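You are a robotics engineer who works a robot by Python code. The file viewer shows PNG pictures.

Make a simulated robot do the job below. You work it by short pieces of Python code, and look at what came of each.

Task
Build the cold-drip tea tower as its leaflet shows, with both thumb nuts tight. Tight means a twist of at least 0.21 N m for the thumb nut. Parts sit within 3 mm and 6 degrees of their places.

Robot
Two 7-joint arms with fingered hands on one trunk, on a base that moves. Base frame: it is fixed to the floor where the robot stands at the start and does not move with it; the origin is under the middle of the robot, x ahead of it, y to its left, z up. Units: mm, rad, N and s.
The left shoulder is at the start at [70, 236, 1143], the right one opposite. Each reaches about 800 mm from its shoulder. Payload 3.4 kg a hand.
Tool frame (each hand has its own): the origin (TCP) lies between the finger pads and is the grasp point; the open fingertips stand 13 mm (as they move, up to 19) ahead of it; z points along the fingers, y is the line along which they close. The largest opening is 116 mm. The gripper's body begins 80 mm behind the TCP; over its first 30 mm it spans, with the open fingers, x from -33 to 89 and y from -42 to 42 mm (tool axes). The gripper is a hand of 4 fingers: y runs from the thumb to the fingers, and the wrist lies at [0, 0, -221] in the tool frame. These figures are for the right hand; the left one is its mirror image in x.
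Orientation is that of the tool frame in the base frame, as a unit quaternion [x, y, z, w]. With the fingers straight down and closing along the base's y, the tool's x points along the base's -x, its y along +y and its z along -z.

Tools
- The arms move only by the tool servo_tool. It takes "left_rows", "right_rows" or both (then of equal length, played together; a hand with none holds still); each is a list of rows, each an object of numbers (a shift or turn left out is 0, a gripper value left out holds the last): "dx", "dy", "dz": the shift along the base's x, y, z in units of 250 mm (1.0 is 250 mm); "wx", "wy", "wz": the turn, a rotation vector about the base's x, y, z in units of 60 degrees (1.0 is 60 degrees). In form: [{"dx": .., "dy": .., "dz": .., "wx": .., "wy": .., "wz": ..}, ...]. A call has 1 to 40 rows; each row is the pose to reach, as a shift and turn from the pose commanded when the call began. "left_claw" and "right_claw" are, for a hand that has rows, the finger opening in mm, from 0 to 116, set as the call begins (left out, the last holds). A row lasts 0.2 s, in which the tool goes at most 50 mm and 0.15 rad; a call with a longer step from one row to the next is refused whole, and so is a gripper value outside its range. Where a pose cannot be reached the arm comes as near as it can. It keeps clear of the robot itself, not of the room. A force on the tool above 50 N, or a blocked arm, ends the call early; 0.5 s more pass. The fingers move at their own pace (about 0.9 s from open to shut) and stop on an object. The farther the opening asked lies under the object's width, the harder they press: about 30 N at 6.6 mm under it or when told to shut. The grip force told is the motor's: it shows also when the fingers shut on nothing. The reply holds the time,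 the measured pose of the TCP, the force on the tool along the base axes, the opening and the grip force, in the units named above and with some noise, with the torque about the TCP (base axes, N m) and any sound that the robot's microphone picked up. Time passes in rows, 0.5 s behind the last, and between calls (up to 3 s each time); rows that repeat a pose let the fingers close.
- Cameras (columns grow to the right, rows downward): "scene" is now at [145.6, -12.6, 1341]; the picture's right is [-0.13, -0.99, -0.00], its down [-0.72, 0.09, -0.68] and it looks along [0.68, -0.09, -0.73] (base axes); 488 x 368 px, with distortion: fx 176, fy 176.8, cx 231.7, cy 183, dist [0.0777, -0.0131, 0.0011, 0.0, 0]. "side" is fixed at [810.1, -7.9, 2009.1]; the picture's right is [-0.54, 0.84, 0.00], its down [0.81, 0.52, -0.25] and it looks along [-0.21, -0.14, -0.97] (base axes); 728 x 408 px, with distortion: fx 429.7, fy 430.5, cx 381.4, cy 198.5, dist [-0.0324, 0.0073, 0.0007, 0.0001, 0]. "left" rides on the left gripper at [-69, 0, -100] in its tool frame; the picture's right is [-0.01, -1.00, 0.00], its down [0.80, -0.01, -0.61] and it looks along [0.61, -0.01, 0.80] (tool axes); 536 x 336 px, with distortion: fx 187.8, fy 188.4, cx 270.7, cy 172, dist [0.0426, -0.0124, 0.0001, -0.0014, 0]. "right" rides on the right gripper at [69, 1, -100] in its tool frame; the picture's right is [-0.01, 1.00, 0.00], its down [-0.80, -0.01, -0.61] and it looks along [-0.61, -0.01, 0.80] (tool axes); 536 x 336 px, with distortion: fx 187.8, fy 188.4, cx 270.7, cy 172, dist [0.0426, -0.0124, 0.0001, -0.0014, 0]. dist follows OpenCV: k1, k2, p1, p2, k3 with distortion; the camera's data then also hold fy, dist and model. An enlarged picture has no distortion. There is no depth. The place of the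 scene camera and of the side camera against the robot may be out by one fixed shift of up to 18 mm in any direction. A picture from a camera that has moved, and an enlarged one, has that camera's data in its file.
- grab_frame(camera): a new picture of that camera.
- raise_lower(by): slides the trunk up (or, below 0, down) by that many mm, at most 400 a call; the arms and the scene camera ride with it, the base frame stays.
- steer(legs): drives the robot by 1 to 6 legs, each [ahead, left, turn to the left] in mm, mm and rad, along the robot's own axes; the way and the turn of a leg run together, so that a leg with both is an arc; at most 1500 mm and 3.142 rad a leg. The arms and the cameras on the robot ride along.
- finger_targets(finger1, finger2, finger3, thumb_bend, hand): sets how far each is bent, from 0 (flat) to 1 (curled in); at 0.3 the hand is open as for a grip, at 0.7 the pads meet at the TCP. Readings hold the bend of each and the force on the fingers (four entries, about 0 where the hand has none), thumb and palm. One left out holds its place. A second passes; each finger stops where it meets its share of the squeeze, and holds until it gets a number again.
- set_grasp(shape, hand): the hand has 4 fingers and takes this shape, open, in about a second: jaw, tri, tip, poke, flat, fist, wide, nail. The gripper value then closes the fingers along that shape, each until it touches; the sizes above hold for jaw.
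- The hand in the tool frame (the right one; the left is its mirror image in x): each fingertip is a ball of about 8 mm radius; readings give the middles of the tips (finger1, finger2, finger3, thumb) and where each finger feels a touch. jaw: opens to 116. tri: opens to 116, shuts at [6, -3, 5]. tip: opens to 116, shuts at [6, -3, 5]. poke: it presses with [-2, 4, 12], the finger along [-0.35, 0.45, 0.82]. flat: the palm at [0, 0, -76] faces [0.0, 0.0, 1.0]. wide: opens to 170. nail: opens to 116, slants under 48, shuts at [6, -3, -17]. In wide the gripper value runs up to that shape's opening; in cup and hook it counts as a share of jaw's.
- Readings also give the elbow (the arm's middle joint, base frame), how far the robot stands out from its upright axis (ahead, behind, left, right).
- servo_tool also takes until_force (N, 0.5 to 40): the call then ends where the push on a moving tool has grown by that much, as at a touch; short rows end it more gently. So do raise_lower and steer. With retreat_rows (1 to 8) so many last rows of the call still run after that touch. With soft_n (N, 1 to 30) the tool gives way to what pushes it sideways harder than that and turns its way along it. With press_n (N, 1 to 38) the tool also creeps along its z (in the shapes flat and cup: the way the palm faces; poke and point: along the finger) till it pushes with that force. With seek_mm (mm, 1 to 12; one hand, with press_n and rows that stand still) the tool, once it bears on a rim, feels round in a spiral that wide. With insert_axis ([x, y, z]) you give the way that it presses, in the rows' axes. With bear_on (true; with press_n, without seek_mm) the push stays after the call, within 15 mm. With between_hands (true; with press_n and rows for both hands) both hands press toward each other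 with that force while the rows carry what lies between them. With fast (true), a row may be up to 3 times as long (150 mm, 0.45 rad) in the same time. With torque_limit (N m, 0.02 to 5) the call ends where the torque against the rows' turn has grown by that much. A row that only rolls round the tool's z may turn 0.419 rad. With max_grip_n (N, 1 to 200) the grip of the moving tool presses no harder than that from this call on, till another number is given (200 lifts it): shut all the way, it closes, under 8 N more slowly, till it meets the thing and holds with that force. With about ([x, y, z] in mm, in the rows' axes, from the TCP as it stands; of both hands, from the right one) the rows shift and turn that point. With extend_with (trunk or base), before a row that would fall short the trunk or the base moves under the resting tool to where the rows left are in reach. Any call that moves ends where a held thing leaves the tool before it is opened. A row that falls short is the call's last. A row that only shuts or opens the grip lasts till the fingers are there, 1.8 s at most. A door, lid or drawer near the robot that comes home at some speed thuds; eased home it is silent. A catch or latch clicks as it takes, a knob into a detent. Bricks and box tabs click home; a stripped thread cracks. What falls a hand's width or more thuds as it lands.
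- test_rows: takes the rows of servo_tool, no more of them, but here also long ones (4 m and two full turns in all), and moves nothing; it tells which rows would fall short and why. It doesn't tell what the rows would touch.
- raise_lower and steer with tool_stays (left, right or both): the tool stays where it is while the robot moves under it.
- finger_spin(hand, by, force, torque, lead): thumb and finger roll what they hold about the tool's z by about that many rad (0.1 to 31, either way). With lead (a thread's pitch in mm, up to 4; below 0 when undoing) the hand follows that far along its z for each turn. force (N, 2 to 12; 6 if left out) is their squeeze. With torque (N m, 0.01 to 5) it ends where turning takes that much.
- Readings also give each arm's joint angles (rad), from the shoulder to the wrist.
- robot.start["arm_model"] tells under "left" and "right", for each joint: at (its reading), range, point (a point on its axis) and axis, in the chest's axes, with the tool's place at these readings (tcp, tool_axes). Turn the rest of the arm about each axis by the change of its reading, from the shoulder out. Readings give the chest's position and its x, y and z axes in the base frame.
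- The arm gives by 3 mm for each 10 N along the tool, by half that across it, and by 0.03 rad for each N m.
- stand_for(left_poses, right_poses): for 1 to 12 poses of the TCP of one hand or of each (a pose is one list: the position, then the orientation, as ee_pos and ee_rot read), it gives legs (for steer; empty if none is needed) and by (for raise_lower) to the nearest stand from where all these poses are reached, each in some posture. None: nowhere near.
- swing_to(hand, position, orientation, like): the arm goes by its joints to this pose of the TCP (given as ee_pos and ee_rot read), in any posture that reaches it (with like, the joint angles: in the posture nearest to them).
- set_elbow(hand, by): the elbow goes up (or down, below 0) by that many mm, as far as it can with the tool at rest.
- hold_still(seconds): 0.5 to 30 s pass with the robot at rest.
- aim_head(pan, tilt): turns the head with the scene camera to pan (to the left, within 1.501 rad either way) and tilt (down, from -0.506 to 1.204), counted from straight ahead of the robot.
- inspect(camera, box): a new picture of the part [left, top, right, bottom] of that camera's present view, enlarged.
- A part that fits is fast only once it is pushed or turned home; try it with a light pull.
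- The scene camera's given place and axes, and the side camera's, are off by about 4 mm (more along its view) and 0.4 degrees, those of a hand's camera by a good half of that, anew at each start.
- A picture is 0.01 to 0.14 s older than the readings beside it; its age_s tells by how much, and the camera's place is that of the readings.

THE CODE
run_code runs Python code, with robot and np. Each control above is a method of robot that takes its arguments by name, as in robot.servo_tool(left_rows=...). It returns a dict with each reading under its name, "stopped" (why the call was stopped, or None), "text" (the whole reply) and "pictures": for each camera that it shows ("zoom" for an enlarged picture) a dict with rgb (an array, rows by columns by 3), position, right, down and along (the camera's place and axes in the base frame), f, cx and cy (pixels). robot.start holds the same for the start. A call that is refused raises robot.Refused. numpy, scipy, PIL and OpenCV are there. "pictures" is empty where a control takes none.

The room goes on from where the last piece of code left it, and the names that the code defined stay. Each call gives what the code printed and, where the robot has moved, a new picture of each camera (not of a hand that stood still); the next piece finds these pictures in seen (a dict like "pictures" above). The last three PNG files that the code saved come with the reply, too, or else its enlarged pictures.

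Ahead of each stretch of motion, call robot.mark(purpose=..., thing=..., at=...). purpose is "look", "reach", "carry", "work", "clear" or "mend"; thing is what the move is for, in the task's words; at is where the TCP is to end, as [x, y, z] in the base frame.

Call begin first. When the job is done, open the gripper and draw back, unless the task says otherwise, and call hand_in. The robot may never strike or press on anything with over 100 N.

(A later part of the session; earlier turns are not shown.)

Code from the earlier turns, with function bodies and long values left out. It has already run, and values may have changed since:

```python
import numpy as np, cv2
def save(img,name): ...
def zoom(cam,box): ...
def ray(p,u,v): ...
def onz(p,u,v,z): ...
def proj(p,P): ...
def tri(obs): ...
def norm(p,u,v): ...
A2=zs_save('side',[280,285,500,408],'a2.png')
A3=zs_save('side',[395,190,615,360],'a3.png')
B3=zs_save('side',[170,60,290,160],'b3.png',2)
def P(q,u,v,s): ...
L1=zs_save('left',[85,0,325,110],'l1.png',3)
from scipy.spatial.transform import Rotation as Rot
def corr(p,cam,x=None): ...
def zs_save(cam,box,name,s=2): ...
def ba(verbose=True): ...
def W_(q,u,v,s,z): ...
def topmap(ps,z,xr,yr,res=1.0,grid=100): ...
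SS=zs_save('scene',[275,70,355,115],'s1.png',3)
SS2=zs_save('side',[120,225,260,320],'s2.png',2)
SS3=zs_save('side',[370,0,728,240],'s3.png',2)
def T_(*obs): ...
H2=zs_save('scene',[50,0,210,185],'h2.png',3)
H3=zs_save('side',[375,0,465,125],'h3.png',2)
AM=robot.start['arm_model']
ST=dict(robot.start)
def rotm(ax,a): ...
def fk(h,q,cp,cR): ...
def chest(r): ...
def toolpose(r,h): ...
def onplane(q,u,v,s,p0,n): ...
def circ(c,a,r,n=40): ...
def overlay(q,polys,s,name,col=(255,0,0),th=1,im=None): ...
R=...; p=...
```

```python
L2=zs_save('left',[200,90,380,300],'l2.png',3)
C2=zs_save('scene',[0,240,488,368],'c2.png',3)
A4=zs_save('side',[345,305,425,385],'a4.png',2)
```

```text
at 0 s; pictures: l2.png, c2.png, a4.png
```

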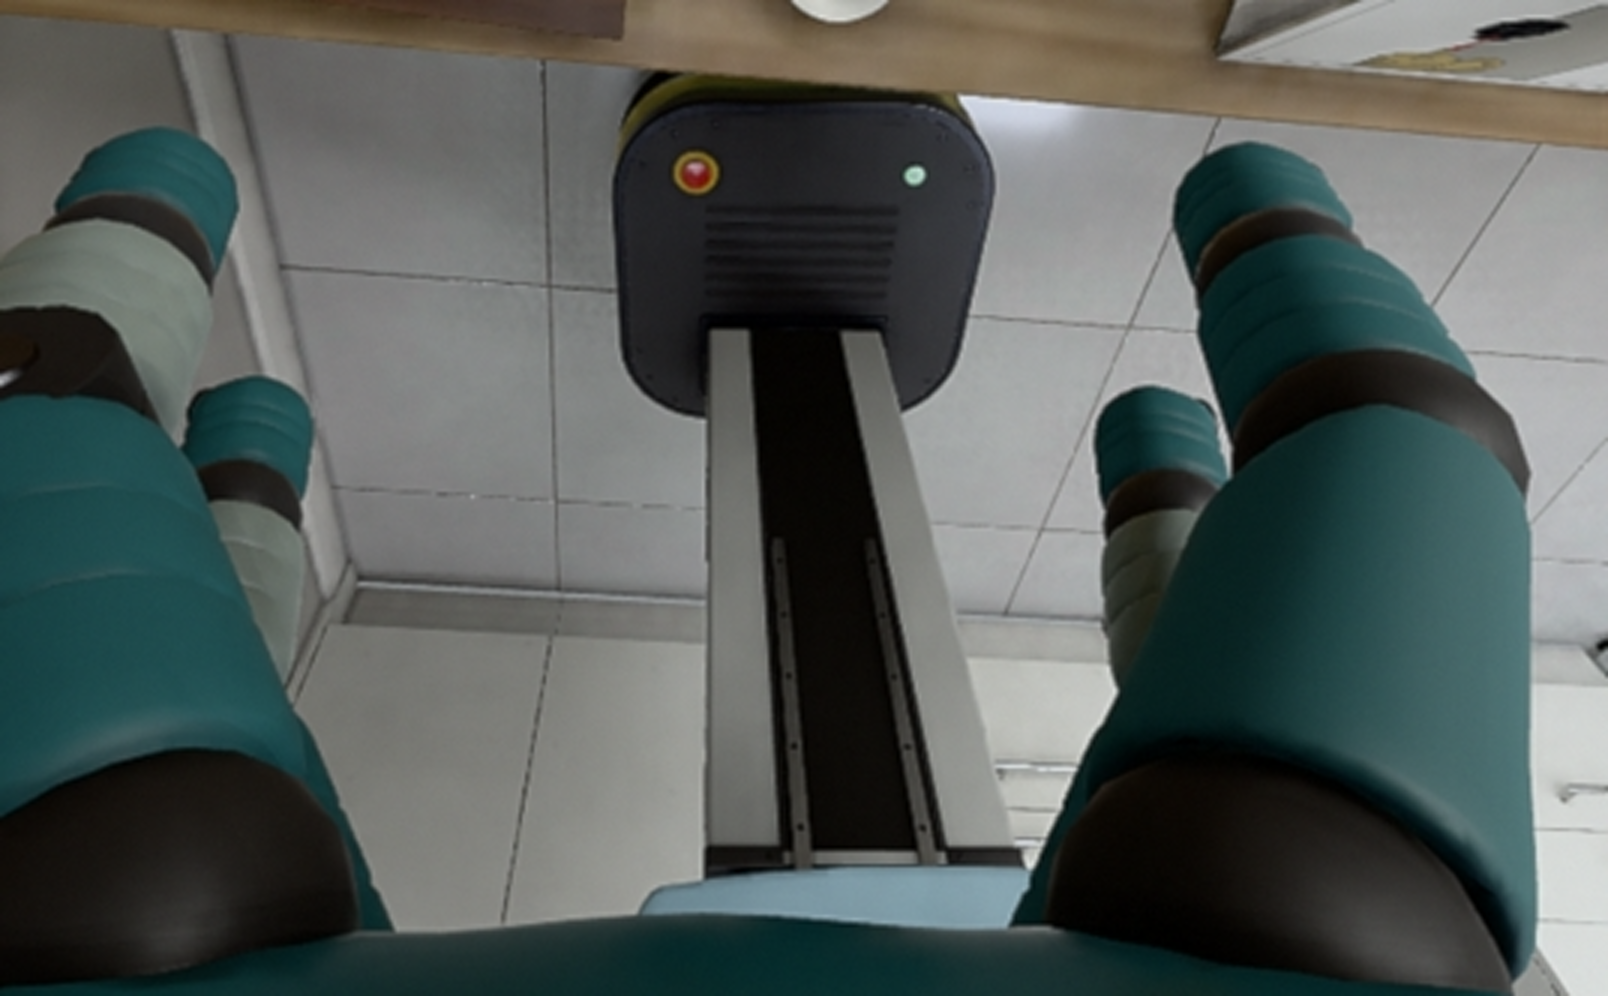

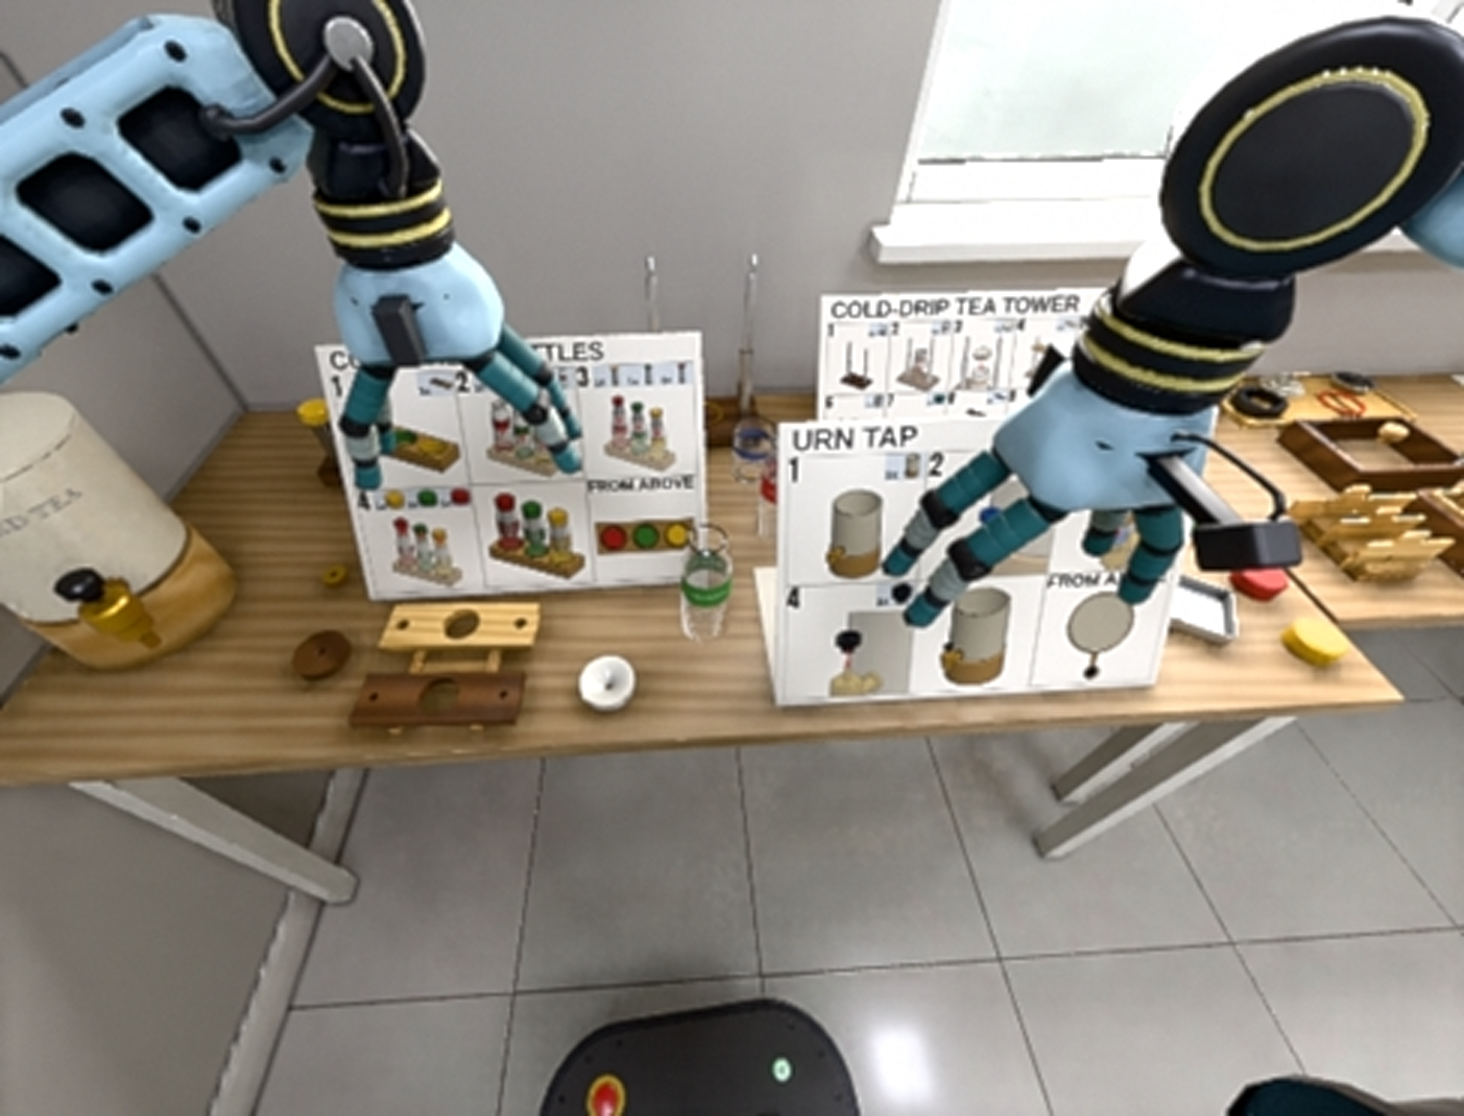

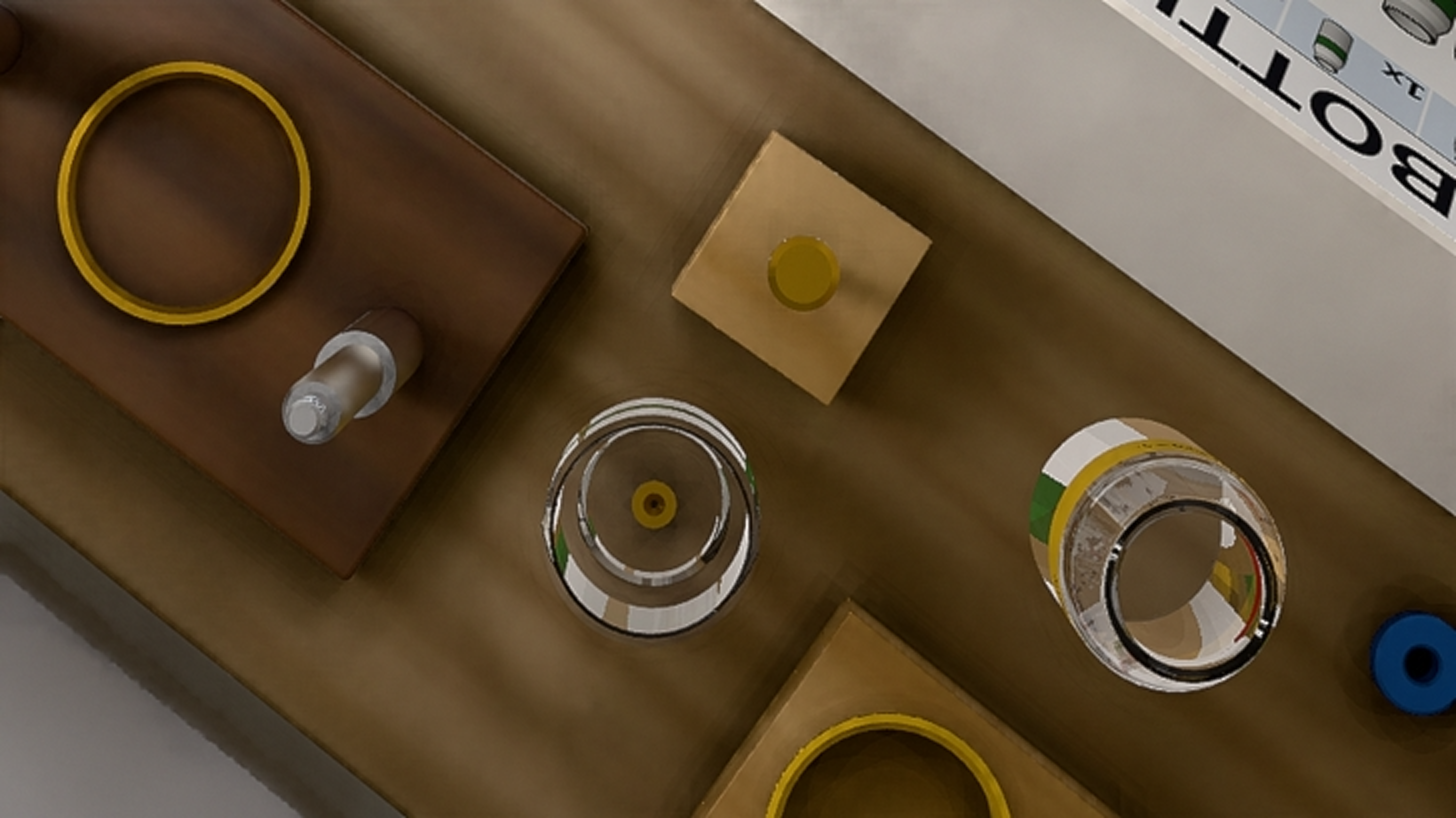

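```python
print('col R',T_(P(L2,881,333,3),P(SS3,456,431,2)))
print('col L',T_(P(L2,711,331,3),P(SS3,594,511,2)))
print('led',T_(P(L2,914,175,3),P(SS3,366,548,2),P(C2,782,1069,3)))
print('chest low', onplane(L2,800,868,3,np.array([0,0,0]),np.array([1.,0,0])), onplane(L2,800,868,3,np.array([100,0,0]),np.array([1.,0,0])),onplane(L2,800,850,3,np.array([-60,0,0]),np.array([1.,0,0])))
print('chest front low corner',onplane(SS3,808,348,2,np.array([0,160,0]),np.array([0,1.,0])),onplane(SS3,655,300,2,np.array([0,0,0]),np.array([0,1.,0])))
print('legs',W_(C2,335,900,3,0),W_(C2,1050,855,3,0),W_(C2,1062,803,3,0),'wall',W_(C2,290,1008,3,0),W_(C2,370,770,3,0))
print('table front',W_(C2,50,778,3,763),W_(C2,700,735,3,763),W_(C2,1400,693,3,763), W_(L1,20,612,3,763),W_(L1,1600,743,3,763))
print('table back',W_(A4,10,500,2,763),W_(A4,400,812,2,763))
def dia(q,uv1,uv2,s,z): a=W_(q,*uv1,s,z);b=W_(q,*uv2,s,z);return round(float(np.linalg.norm(a-b)),1),(a+b)/2
print('ring out',dia(A4,(58,193),(311,193),2,786),'in',dia(A4,(70,193),(299,193),2,786))
print('green',dia(A4,(545,528),(759,528),2,840),'foot',dia(A4,(578,505),(730,505),2,768))
print('pin',dia(A4,(768,273),(840,273),2,880),'block',dia(A4,(672,294),(773,130),2,800))
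print('post low',dia(A4,(315,374),(396,374),2,900),'up',dia(A4,(282,413),(343,413),2,1015))
print('carafe',dia(SS2,(1223,447),(1403,447),2,850))
print('teal',dia(SS2,(831,126),(984,126),2,785),dia(SS2,(851,126),(964,126),2,785))
print('nut',dia(SS2,(1107,280),(1193,280),2,777),dia(SS2,(1137,280),(1162,280),2,777))
print('basket',dia(B3,(489,602),(641,602),2,825),dia(B3,(503,602),(626,602),2,825))
print('funnel',dia(A3,(476,137),(575,137),2,777))
print('lid',dia(A3,(884,531),(988,531),2,780),dia(L1,(178,191),(222,191),3,780))
print('light holes',dia(L1,(1038,174),(1100,174),3,785),dia(L1,(703,128),(879,128),3,785),'dark',dia(L1,(1037,561),(1072,561),3,785),dia(L1,(742,526),(891,526),3,785))
for uv in [(248,15),(603,277),(447,505),(87,230)]: print('base corner',W_(A2,*uv,2,783))
```

```text
col R (array([-49.1, -99.6, 284.4]), [0.5, 0.5])
col L (array([-47. , 104.9, 286.4]), [0.1, 0.1])
led (array([ 143.5, -117.1,  259.7]), [1.6, 0.8, 0.8])
chest low [  0.   51.6 935.3] [100.   62.3 981.7] [-60.   44.3 895.7]
chest front low corner [-27.3 160.  815.4] [ 536.3    0.  1592.5]
legs [494.4 688.3   0. ] [ 393.2 -771.2    0. ] [ 486.9 -852.8    0. ] wall [330.  717.8   0. ] [752.8 686.7  -0. ]
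table front [444.1 606.4 763. ] [407.2 -38.3 763. ] [ 358.7 -801.6  763. ] [441.2 491.  763. ] [405.9 -12.9 763. ]
table back [1018.9 -102.   763. ] [1027.6   30.2  763. ]
ring out (68.4, array([ 925.6, -105.3,  786. ])) in (61.9, array([ 925.6, -105.3,  786. ]))
green (54.3, array([924.8,  44.7, 840. ])) foot (41.0, array([925.9,  45.4, 768. ]))
pin (17.9, array([850.7,  42.4, 880. ])) block (49.9, array([851.1,  19.5, 800. ]))
post low (19.7, array([928.6, -37.8, 900. ])) up (13.2, array([ 929.4,  -38.3, 1015. ]))
carafe (56.4, array([ 928.6, -334.1,  850. ]))
teal (51.8, array([ 922.2, -532.2,  785. ])) (38.2, array([ 922.2, -532.2,  785. ]))
nut (29.0, array([ 920.2, -434.1,  777. ])) (8.4, array([ 920.3, -434.2,  777. ]))
basket (55.9, array([ 668.6, -715.9,  825. ])) (45.3, array([ 668.7, -716. ,  825. ]))
funnel (61.0, array([471.7,  54.5, 777. ]))
lid (61.0, array([547.9, 374.3, 780. ])) (11.2, array([548.2, 373.7, 780. ]))
light holes (15.5, array([554.4, 152.2, 785. ])) (43.2, array([562.5, 219.8, 785. ])) dark (10.2, array([464.8, 162.3, 785. ])) (42.8, array([473.3, 230. , 785. ]))
base corner [ 865.4 -195.4  783. ]
base corner [874.   -9.4 783. ]
base corner [983.5 -14.6 783. ]
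base corner [ 974.4 -201.9  783. ]
at 0 s; pictures: none, as the robot has not moved
```

```python
lib=r'''
def Rz(a): return rotm([0,0,1],np.radians(a))
def Ry(a): return rotm([0,1,0],np.radians(a))
def Rx(a): return rotm([1,0,0],np.radians(a))
DOWN=np.diag([-1.,1,-1])
def ori(yaw=0,tx=0,ty=0): return Rx(tx)@Ry(ty)@Rz(yaw)@DOWN
def yawof(R): return float(np.degrees(np.arctan2(-R[0,1],R[1,1])))
def upd(r):
    for k,v in r.items():
        if k!='pictures': ST[k]=v
    return r
def show(r,h=None):
    print('t',r.get('time'),'stopped:',r.get('stopped'))
    for s in ([h] if h else ['left','right']):
        if s+'_ee_pos' in r:
            p,R=toolpose(r,s)
            print(s,p,'yaw %.1f'%yawof(R),'zaxis',R[:,2].round(3).tolist(),'F',r[s+'_wrist_force'],'T',r[s+'_torque'],'w',r[s+'_grip_width'],'gf',r[s+'_gripper_force'],r[s+'_shape'])
            print('   tips',r[s+'_fingertips'],'ff',r[s+'_finger forces'],'bend',r[s+'_bend']);print('   q',r[s+'_joint angles'],'elbow',r[s+'_elbow'])
    known=('time:','left_','right_','trunk travel','robot x','stands out','chest','head pan')
    for l in r['text'].split('\n'):
        if not l.startswith(known): print('  >',l)
    print('  chest',r.get('chest position'),'base',r.get('robot x, y, heading'))
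def smooth(wps,blend=25):
    # wps: list of (p,R); returns dense list with rounded corners
    Ps=[np.array(w[0],float) for w in wps];Rs=[w[1] for w in wps]
    rv=[np.zeros(3)]
    dense=[]
    def lerp(i,t): return Ps[i]+(Ps[i+1]-Ps[i])*t, Rot.from_rotvec(Rot.from_matrix(Rs[i+1]@Rs[i].T).as_rotvec()*t).as_matrix()@Rs[i]
    L=[max(np.linalg.norm(Ps[i+1]-Ps[i]),300*Rot.from_matrix(Rs[i+1]@Rs[i].T).magnitude(),1e-6) for i in range(len(Ps)-1)]
    b=[0]+[min(wps[i][2] if len(wps[i])>2 else blend,L[i-1]/2,L[i]/2) for i in range(1,len(Ps)-1)]+[0]
    for i in range(len(L)):
        for t in np.linspace(b[i]/L[i],1-b[i+1]/L[i],max(2,int(L[i]/3))): dense.append(lerp(i,t))
        if i+1<len(L) and b[i+1]>0:
            a=lerp(i,1-b[i+1]/L[i]);c=lerp(i+1,b[i+1]/L[i+1]);m=(Ps[i+1],Rs[i+1])
            ra=Rot.from_matrix(a[1]@m[1].T).as_rotvec();rc=Rot.from_matrix(c[1]@m[1].T).as_rotvec()
            for t in np.linspace(0,1,12)[1:-1]:
                dense.append(((1-t)**2*a[0]+2*t*(1-t)*m[0]+t*t*c[0],Rot.from_rotvec((1-t)**2*ra+t*t*rc).as_matrix()@m[1]))
    return dense
def timed(dense,vmax=36,wmax=0.13,acc=9,n=None):
    ds=[max(np.linalg.norm(b[0]-a[0]),Rot.from_matrix(b[1]@a[1].T).magnitude()*vmax/wmax,1e-6) for a,b in zip(dense[:-1],dense[1:])]
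    s=np.concatenate([[0],np.cumsum(ds)]);S=s[-1]
    ss=np.linspace(0,S,800);v=np.minimum(vmax,np.sqrt(2*acc*(np.minimum(ss,S-ss)+0.3)))
    t=np.concatenate([[0],np.cumsum(np.diff(ss)/((v[1:]+v[:-1])/2))])
    n=n or max(1,int(np.ceil(t[-1])))
    out=[]
    for sk in np.interp(np.linspace(0,t[-1],n+1)[1:],t,ss):
        i=min(np.searchsorted(s,sk,side='right')-1,len(ds)-1);f=(sk-s[i])/ds[i];a,b=dense[i],dense[i+1]
        out.append((a[0]+(b[0]-a[0])*f,Rot.from_rotvec(Rot.from_matrix(b[1]@a[1].T).as_rotvec()*f).as_matrix()@a[1]))
    return out
def plan(h,wps,blend=25,start=None,**k):
    return timed(smooth([start or toolpose(ST,h)]+list(wps),blend),**k)
def torows(h,path,start=None):
    p0,R0=start or toolpose(ST,h);rows=[];prev=np.zeros(3)
    for p,R in path:
        d=(p-p0)/250;w=Rot.from_matrix(R@R0.T).as_rotvec();a=np.linalg.norm(w)
        if a>1e-6:
            w2=w*(a-2*np.pi)/a
            if np.linalg.norm(w2-prev)<np.linalg.norm(w-prev): w=w2
        prev=w;w=w/(np.pi/3)
        rows.append(dict(dx=float(d[0]),dy=float(d[1]),dz=float(d[2]),wx=float(w[0]),wy=float(w[1]),wz=float(w[2])))
    return rows
def run(h,path,claw=None,quiet=False,**k):
    a={h+'_rows':torows(h,path)}
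    if claw is not None: a[h+'_claw']=float(claw)
    r=upd(robot.servo_tool(**a,**k))
    if not quiet: show(r,h)
    return r
def test(h,path): return robot.test_rows(**{h+'_rows':torows(h,path)})['text']
def ik(h,p,R,q0,ch=None,iters=30,elbow=None):
    cp,cR=ch or chest(ST);q=np.array(q0,float);rg=np.array(AM[h]['range'])
    for it in range(iters):
        pp,RR,pts,axs=fk(h,q,cp,cR)
        e=np.concatenate([p-pp,300*Rot.from_matrix(R@RR.T).as_rotvec()])
        if np.linalg.norm(e)<0.05 and elbow is None: break
        J=np.vstack([np.cross(axs,pp-pts).T,300*axs.T])
        Ji=J.T@np.linalg.inv(J@J.T+25*np.eye(6));dq=Ji@e
        if elbow is not None and it<iters-5:
            Je=np.zeros((3,7));Je[:,:3]=np.cross(axs[:3],pts[3]-pts[:3]).T
            nv=np.linalg.svd(J)[2][-1];g=Je@nv
            dq=dq+nv*np.clip(0.3*g@(np.array(elbow)-pts[3])/(g@g+1),-0.15,0.15)
        m=np.abs(dq).max()
        if m>0.3: dq*=0.3/m
        q=np.clip(q+dq,rg[:,0],rg[:,1])
    return q,float(np.linalg.norm(e))
def sd_box(c,R,hs):
    c=np.array(c,float);hs=np.array(hs,float)
    def f(X):
        d=np.abs((X-c)@R)-hs
        return np.linalg.norm(np.maximum(d,0),axis=1)+np.minimum(d.max(1),0)
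    return f
def sd_cyl(x,y,r,z0,z1):
    def f(X):
        d=np.stack([np.hypot(X[:,0]-x,X[:,1]-y)-r,np.abs(X[:,2]-(z0+z1)/2)-(z1-z0)/2],1)
        return np.linalg.norm(np.maximum(d,0),axis=1)+np.minimum(d.max(1),0)
    return f
def sd_quad(bl,br,tl,th=3):
    bl,br,tl=[np.array(a,float) for a in(bl,br,tl)];u=br-bl;v=tl-bl;v=v-u*(u@v)/(u@u)
    R=np.array([u/np.linalg.norm(u),v/np.linalg.norm(v),np.cross(u,v)/np.linalg.norm(np.cross(u,v))]).T
    return sd_box(bl+u/2+v/2,R,[np.linalg.norm(u)/2,np.linalg.norm(v)/2,th])
def seg(a,b,r,n): return [list(np.array(a,float)+(np.array(b,float)-a)*t)+[r] for t in np.linspace(0,1,n)]
def handballs(h,tips):
    m=1 if h=='right' else -1;B={}
    B['palm']=[[x,y,z,10] for x in(-23,0,23) for y in(-32,-16,0,16,32) for z in(-88,-100,-113)]
    B['neck']=seg([0,0,-130],[0,0,-185],32,5)
    B['cam']=[[m*x,y,z,8] for x in(62,72,81) for y in(-10,0,10) for z in(-93,-104,-115)]+seg([m*33,0,-125],[m*65,0,-118],8,4)
    B['stub']=seg([-m*45,0,-96],[-m*53,0,-130],9,4)
    f=[]
    for t in tips:
        t=np.array(t,float);b=np.array([np.sign(t[0])*19 if abs(t[0])>5 else t[0],np.sign(t[1])*30,-80]);k=(t+b)/2+[0,np.sign(t[1])*max(3,(75-abs(t[1]))*0.27),0]
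        f+=seg(b,k,11,5)+seg(k,(k+t)/2,9.5,3)+seg((k+t)/2,t,8.3,4)
    B['fingers']=f
    return {k:np.array(v,float) for k,v in B.items()}
def jawtips(w):
    y=w/2+8;z=5+6*(1-((y-37)/29)**2)
    return [[19,y,z],[-19,y,z],[-19,-y,z],[19,-y,z]]
def armballs(pts,axs,off):
    pts=pts+off;w=pts[5];fa=-axs[4]*np.sign(axs[4]@(pts[5]-pts[3]))
    u=np.cross(axs[5],fa);B={}
    B['wrist']=np.array([list(w+axs[5]*k+24*(np.cos(a)*u+np.sin(a)*fa))+[11] for k in(-26,0,26) for a in np.linspace(0,6.28,12,endpoint=False)])
    B['forearm']=np.array([list(w+fa*d+axs[5]*i+u*j)+[15] for d in np.linspace(50,260,12) for i in(-19,19) for j in(-19,19)])
    B['upper']=np.array(seg(pts[3],pts[1],55,7))
    return B
def clearance(h,path,tips=None,held=None,skip=(),q0=None,ch=None,lim=25,elbow=None,pr=True):
    ch=ch or chest(ST);q=np.array(ST[h+'_joint angles'] if q0 is None else q0);res={};worst=0;Q=[]
    HB=handballs(h,ST[h+'_fingertips'] if tips is None else tips)
    if held is not None: HB['held']=np.array(held,float)
    for i,(p,R) in enumerate(path):
        q,e=ik(h,p,R,q,ch,elbow=elbow);worst=max(worst,e);Q.append(q)
        pp,RR,pts,axs=fk(h,q,*ch)
        B={k:np.c_[v[:,:3]@R.T+p,v[:,3]] for k,v in HB.items()};B.update(armballs(pts,axs,0))
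        for k,v in B.items():
            for n,f in ENV.items():
                if n in skip: continue
                d=float((f(v[:,:3])-v[:,3]).min())
                if d<lim and d<res.get((k,n),(1e9,))[0]: res[(k,n)]=(round(d,1),i)
    if pr:
        print('rows',len(path),'ik err %.1f'%worst,'q end',np.round(q,2).tolist(),'elbow',pts[3]);print('  ',sorted([(v[0],k[0],k[1],v[1]) for k,v in res.items()]))
    return Q,res
'''
open('lib.py','w').write(lib);exec(lib)
TZ=763.
ENV={}
RT=Rz(-3.6)
ENV['table']=sd_box([715,-60,TZ-15],RT,[308,760,15])
ENV['wall']=sd_box(np.array([1018.5,-397.5,1200])+RT@[100,0,0],RT,[100,2000,1200])
ENV['leftwall']=sd_box([500,830,1200],RT,[2000,100,1200])
ENV['sill']=sd_box(np.array([962.5,-367.5,1016])+RT@[50,-500,0],RT,[50,500,15])
ENV['leafB']=sd_quad([627,344,765],[600,-75,765],[780,335,1025])
ENV['leafT']=sd_quad([671,-231,765],[645,-650,765],[822,-241,1026])
ENV['leafU']=sd_quad([426,-124,765],[399,-542,765],[576,-134,1023])
ENV['footB']=sd_box([705,128,765],RT,[102,212,2]);ENV['footT']=sd_box([748,-446,765],RT,[102,212,2])
ENV['ribsT']=lambda X:np.minimum(sd_box([790,-325,850],RT,[55,3,90])(X),sd_box([774,-577,850],RT,[55,3,90])(X))
ENV['gbottle']=sd_cyl(542,-63,30,TZ,917);ENV['rbottle']=sd_cyl(684,-181,30,TZ,917);ENV['ybottle']=sd_cyl(862,156,30,TZ,917)
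ENV['urn']=sd_cyl(625,635,115,TZ,1120);ENV['tap']=sd_cyl(530,545,30,800,950)
ENV['brack']=sd_box([965,210,778],RT,[42,115,15]);ENV['infusers']=sd_box([868,380,840],RT,[30,95,77])
ENV['base']=sd_box([924.5,-105.5,773],Rz(-2.8),[55,94,10])
ENV['postR']=lambda X:np.minimum(sd_cyl(922,-173.5,10,783,901)(X),sd_cyl(922,-173.5,6.7,783,1042)(X))
ENV['postL']=lambda X:np.minimum(sd_cyl(928.7,-38,10,783,901)(X),sd_cyl(928.7,-38,6.7,783,1042)(X))
ENV['carafe']=sd_cyl(928.6,-334,30,TZ,850);ENV['green']=sd_cyl(925.5,45,29,TZ,845);ENV['blue']=sd_cyl(793,-164.5,30,TZ,856)
ENV['pin']=lambda X:np.minimum(sd_cyl(851,43,9,TZ,900)(X),sd_box([851,45,783],RT,[26,26,20])(X))
ENV['basket']=sd_cyl(668.6,-716,28,TZ,825);ENV['gcap']=sd_cyl(603,-768,24,TZ,790)
ENV['teal']=sd_cyl(922,-532,26,TZ,785);ENV['nutR']=sd_cyl(920,-434,14.5,TZ,777);ENV['nutL']=sd_cyl(665,395.4,14.5,TZ,777)
ENV['lid']=sd_cyl(548,374,30.5,TZ,780);ENV['funnel']=sd_cyl(472,54.5,30.5,TZ,777)
ENV['light']=sd_box([562,219.8,780],Rz(-6.3),[28,85,5]);ENV['dark']=sd_box([472.5,229.6,780],Rz(-6.3),[28,85,5])
pa=plan('left',[([472,54.5,900],ori(0)),([472,54.5,830],ori(0))])
clearance('left',pa,jawtips(72));print(test('left',pa))
r=robot.grab_frame(camera='left');print(r.keys(),r['text'],{a:b for a,b in r['pictures']['left'].items() if a!='rgb'})
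print(robot.stand_for(right_poses=[[925,-105,853,0,1,0,0],[920,-434,776,0,1,0,0],[922,-532,790,0,1,0,0]],left_poses=[[925,-105,876,0,1,0,0],[472,230,790,0,1,0,0],[925,-105,1230,0,1,0,0]])['text'])
```

```text
rows 12 ik err 0.0 q end [1.36, 0.41, -1.59, 1.56, -1.76, 1.47, -0.41] elbow [ 325.   319.  1088.7]
   []
every row is in reach
left fingertips at the last pose, as now bent (base frame): [[490.0, 121.0, 825.0], [452.0, 121.0, 825.0], [452.0, -11.0, 825.0], [490.0, -11.0, 825.0]]
dict_keys(['stopped', 'text', 'taken', 'pictures']) taken {'position': array([ 555.2,  111.2, 1194. ]), 'right': array([ 0., -1., -0.]), 'down': array([-0.8, -0. ,  0.6]), 'along': array([-0.6, -0. , -0.8]), 'f': 187.8, 'cx': 270.7, 'cy': 172.0, 'fy': 188.4, 'dist': array([ 0., -0.,  0., -0.,  0.]), 'model': 'radial', 'age_s': 0.039}
legs: None
by: None
at 0 s; pictures: scene, side
```

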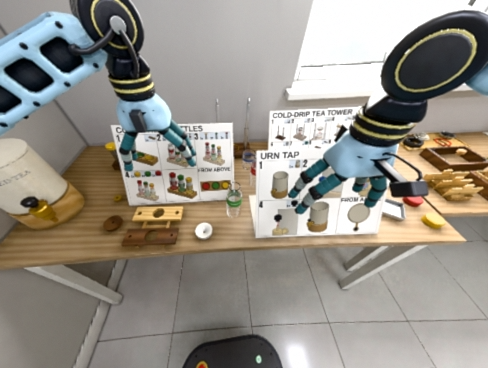

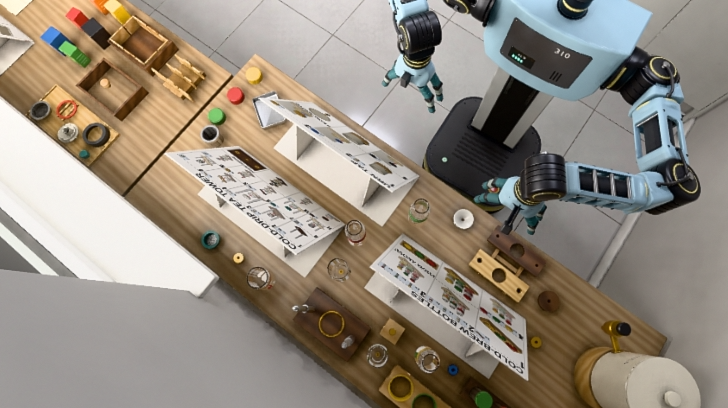

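```python
def sf(**k): print({a:[b[:3] for b in v] for a,v in k.items()},robot.stand_for(**k)['text'].replace('\n',' '))
sf(right_poses=[[925,-105,853,0,1,0,0]])
sf(right_poses=[[925,-105,853,0,1,0,0],[920,-434,776,0,1,0,0],[922,-532,790,0,1,0,0]])
sf(right_poses=[[925,-105,853,0,1,0,0]],left_poses=[[925,-105,876,0,1,0,0]])
sf(left_poses=[[925,-105,876,0,1,0,0],[925,-105,1230,0,1,0,0]])
ch=(np.array([420,-107,1294.]),np.eye(3))
for h,nm,p,R,w in [('right','carafe pick',[928.6,-334,835],ori(0),60),('right','carafe set',[925.6,-105,855],ori(0),60),('right','nut',[920,-434,777],ori(90),36),('right','teal',[922,-532,785],ori(90,0,-7),55),('right','basket',[668,-716,820],ori(0),55),
   ('left','funnel set',[925.6,-105,880],ori(0),60),('left','green',[925,45,830],ori(0),60),('left','light',[562,220,785],ori(90),66),('left','dark',[472,230,785],ori(90),66),('left','nutL',[665,395,777],ori(0),36),('left','pin set',[925,-105,1240],ori(0),30)]:
    sg=1 if h=='left' else -1
    for el in [(600,-107+sg*600,1300),(600,-107+sg*350,1600)]:
        q0=[1.2,0.4,-1.3,1.2,-1.5,1.3,-0.4] if h=='left' else [1.2,0.4,1.3,1.2,1.5,-1.3,0.4]
        print(nm,el,end=' ');clearance(h,[(np.array(p,float),R)]*3,jawtips(w),q0=q0,ch=ch,elbow=el)
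```

```text
{'right_poses': [[925, -105, 853]]} legs: [[375.0, 75.0, 0.0], [0.0, 0.0, 0.262]] by: 0.0
{'right_poses': [[925, -105, 853], [920, -434, 776], [922, -532, 790]]} legs: [[300.0, -225.0, 0.0], [0.0, 0.0, 1.047]] by: 0.0
{'right_poses': [[925, -105, 853]], 'left_poses': [[925, -105, 876]]} legs: [[375.0, -75.0, 0.0]] by: 0.0
{'left_poses': [[925, -105, 876], [925, -105, 1230]]} legs: [[375.0, -150.0, 0.0], [0.0, 0.0, -0.524]] by: 100.0
carafe pick (600, -707, 1300) rows 3 ik err 15.1 q end [0.43, -0.18, 0.21, 1.25, 2.86, 1.65, 1.43] elbow [ 625.9 -298.6 1061.2]
   [(-8.9, 'forearm', 'leafT', 0), (-5.1, 'cam', 'ribsT', 0), (4.2, 'fingers', 'carafe', 2), (12.0, 'wrist', 'sill', 0), (15.1, 'upper', 'leafU', 2), (15.7, 'neck', 'sill', 2)]
carafe pick (600, -457, 1600) rows 3 ik err 127.4 q end [1.71, -0.35, 2.57, 1.3, 0.89, 0.61, 1.07] elbow [ 750.3 -264.2 1306.4]
   [(-5.1, 'cam', 'ribsT', 0), (-1.3, 'forearm', 'leafT', 0), (4.0, 'wrist', 'sill', 1), (4.2, 'fingers', 'carafe', 2), (15.7, 'neck', 'sill', 2)]
carafe set (600, -707, 1300) rows 3 ik err 743.3 q end [2.72, -0.4, 2.57, 2.51, 2.86, 0.06, -0.12] elbow [ 614.6 -249.9 1519.6]
   [(7.0, 'fingers', 'postL', 2), (7.9, 'fingers', 'postR', 0), (18.4, 'palm', 'postL', 0), (20.0, 'palm', 'postR', 2)]
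carafe set (600, -457, 1600) rows 3 ik err 746.9 q end [2.72, -0.4, 2.57, 2.51, 2.86, 0.06, -0.12] elbow [ 614.8 -249.9 1519.5]
   [(7.0, 'fingers', 'postL', 2), (7.9, 'fingers', 'postR', 0), (18.4, 'palm', 'postL', 0), (20.0, 'palm', 'postR', 2)]
nut (600, -707, 1300) rows 3 ik err 155.6 q end [1.09, 0.7, -1.8, 1.01, 1.52, -0.92, 3.0] elbow [ 685.9 -496.5 1183.2]
   [(-17.6, 'forearm', 'leafT', 0), (-4.4, 'fingers', 'table', 2), (-3.9, 'wrist', 'sill', 2), (9.4, 'fingers', 'nutR', 0), (22.6, 'neck', 'sill', 0), (22.8, 'upper', 'leafU', 0)]
nut (600, -457, 1600) rows 3 ik err 138.3 q end [1.52, -0.04, 2.57, 1.08, -2.37, -0.57, 2.53] elbow [ 759.3 -346.5 1256.1]
   [(-10.5, 'wrist', 'sill', 1), (-4.4, 'fingers', 'table', 2), (9.4, 'fingers', 'nutR', 0), (22.6, 'neck', 'sill', 0)]
teal (600, -707, 1300) rows 3 ik err 233.3 q end [1.66, 0.28, 2.57, 1.19, -2.56, -0.42, 2.33] elbow [ 746.2 -434.2 1294.4]
   [(-1.5, 'fingers', 'table', 2), (4.6, 'fingers', 'teal', 2), (11.0, 'wrist', 'sill', 0)]
teal (600, -457, 1600) rows 3 ik err 233.8 q end [1.66, 0.28, 2.57, 1.19, -2.56, -0.42, 2.34] elbow [ 746.2 -434.3 1294.6]
   [(-1.5, 'fingers', 'table', 2), (4.6, 'fingers', 'teal', 2), (11.5, 'wrist', 'sill', 0)]
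basket (600, -707, 1300) rows 3 ik err 127.1 q end [2.22, 1.25, 2.57, 1.4, -0.62, 0.44, 0.88] elbow [ 557.5 -607.2 1317.5]
   [(3.7, 'fingers', 'basket', 2), (9.4, 'fingers', 'leafT', 0), (23.0, 'fingers', 'gcap', 0)]
basket (600, -457, 1600) rows 3 ik err 112.9 q end [2.0, 1.07, 2.57, 1.39, 0.03, 0.38, 0.43] elbow [ 604.3 -589.7 1321.7]
   [(3.7, 'fingers', 'basket', 2), (9.4, 'fingers', 'leafT', 0), (23.0, 'fingers', 'gcap', 0)]
funnel set (600, 493, 1300) rows 3 ik err 0.0 q end [1.22, 0.07, -1.69, 1.01, -1.79, 1.27, -0.58] elbow [ 744.5  120.5 1197.9]
   [(9.8, 'fingers', 'postL', 0), (10.8, 'fingers', 'postR', 0), (18.4, 'palm', 'postL', 0), (20.0, 'palm', 'postR', 2), (21.6, 'cam', 'wall', 0)]
funnel set (600, 243, 1600) rows 3 ik err 47.8 q end [1.67, -0.23, -2.57, 1.01, -0.7, 0.81, -0.76] elbow [ 750.8   51.7 1297.9]
   [(9.8, 'fingers', 'postL', 0), (10.8, 'fingers', 'postR', 0), (18.4, 'palm', 'postL', 0), (20.0, 'palm', 'postR', 2), (21.6, 'cam', 'wall', 0)]
green (600, 493, 1300) rows 3 ik err 0.0 q end [1.17, 0.46, -1.75, 1.21, -1.8, 1.12, -0.74] elbow [ 722.2  226.3 1189.1]
   [(5.0, 'fingers', 'green', 2), (20.8, 'fingers', 'brack', 0), (20.9, 'fingers', 'postL', 0), (23.8, 'stub', 'pin', 0)]
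green (600, 243, 1600) rows 3 ik err 224.7 q end [1.81, 0.01, -2.57, 1.38, -0.51, 0.51, -1.07] elbow [ 758.4  116.8 1337.2]
   [(5.0, 'fingers', 'green', 2), (18.9, 'wrist', 'postL', 0), (20.8, 'fingers', 'brack', 0), (20.9, 'fingers', 'postL', 0), (23.8, 'stub', 'pin', 0)]
light (600, 493, 1300) rows 3 ik err 6.1 q end [1.21, 1.42, -2.57, 2.21, -2.81, 0.72, 1.45] elbow [ 530.5  398.  1252. ]
   [(0.1, 'fingers', 'footB', 2), (2.4, 'fingers', 'light', 2), (2.8, 'fingers', 'table', 0), (6.0, 'fingers', 'leafB', 0), (10.2, 'fingers', 'dark', 2)]
light (600, 243, 1600) rows 3 ik err 6.1 q end [1.21, 1.42, -2.57, 2.21, -2.81, 0.72, 1.45] elbow [ 530.5  398.  1252. ]
   [(0.1, 'fingers', 'footB', 2), (2.4, 'fingers', 'light', 2), (2.8, 'fingers', 'table', 0), (6.0, 'fingers', 'leafB', 0), (10.2, 'fingers', 'dark', 2)]
dark (600, 493, 1300) rows 3 ik err 120.6 q end [0.93, 1.52, -2.56, 2.27, -2.86, 0.73, 1.68] elbow [ 495.8  402.2 1257.7]
   [(1.9, 'fingers', 'dark', 2), (2.8, 'fingers', 'table', 0), (10.7, 'fingers', 'light', 0)]
dark (600, 243, 1600) rows 3 ik err 120.6 q end [0.93, 1.52, -2.56, 2.27, -2.86, 0.73, 1.68] elbow [ 495.8  402.2 1257.7]
   [(1.9, 'fingers', 'dark', 2), (2.8, 'fingers', 'table', 0), (10.7, 'fingers', 'light', 0)]
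nutL (600, 493, 1300) rows 3 ik err 11.7 q end [1.49, 1.5, -2.57, 1.64, -1.72, 0.5, -1.33] elbow [ 521.3  401.3 1267.3]
   [(-4.4, 'fingers', 'table', 2), (1.1, 'fingers', 'leafB', 2), (9.1, 'fingers', 'nutL', 2), (12.9, 'palm', 'leafB', 2), (15.2, 'fingers', 'footB', 2)]
nutL (600, 243, 1600) rows 3 ik err 11.7 q end [1.49, 1.5, -2.57, 1.64, -1.72, 0.5, -1.33] elbow [ 521.3  401.3 1267.3]
   [(-4.4, 'fingers', 'table', 2), (1.1, 'fingers', 'leafB', 2), (9.1, 'fingers', 'nutL', 2), (12.9, 'palm', 'leafB', 2), (15.2, 'fingers', 'footB', 2)]
pin set (600, 493, 1300) rows 3 ik err 0.0 q end [1.88, 0.1, -1.49, 1.08, -1.34, 1.82, -0.55] elbow [ 747.9  129.9 1381.4]
   [(22.2, 'cam', 'wall', 0)]
pin set (600, 243, 1600) rows 3 ik err 0.0 q end [2.37, -0.07, -2.34, 1.08, -0.48, 1.44, -0.84] elbow [ 690.3   89.1 1475. ]
   [(22.2, 'cam', 'wall', 0)]
at 0 s; pictures: scene, side
```

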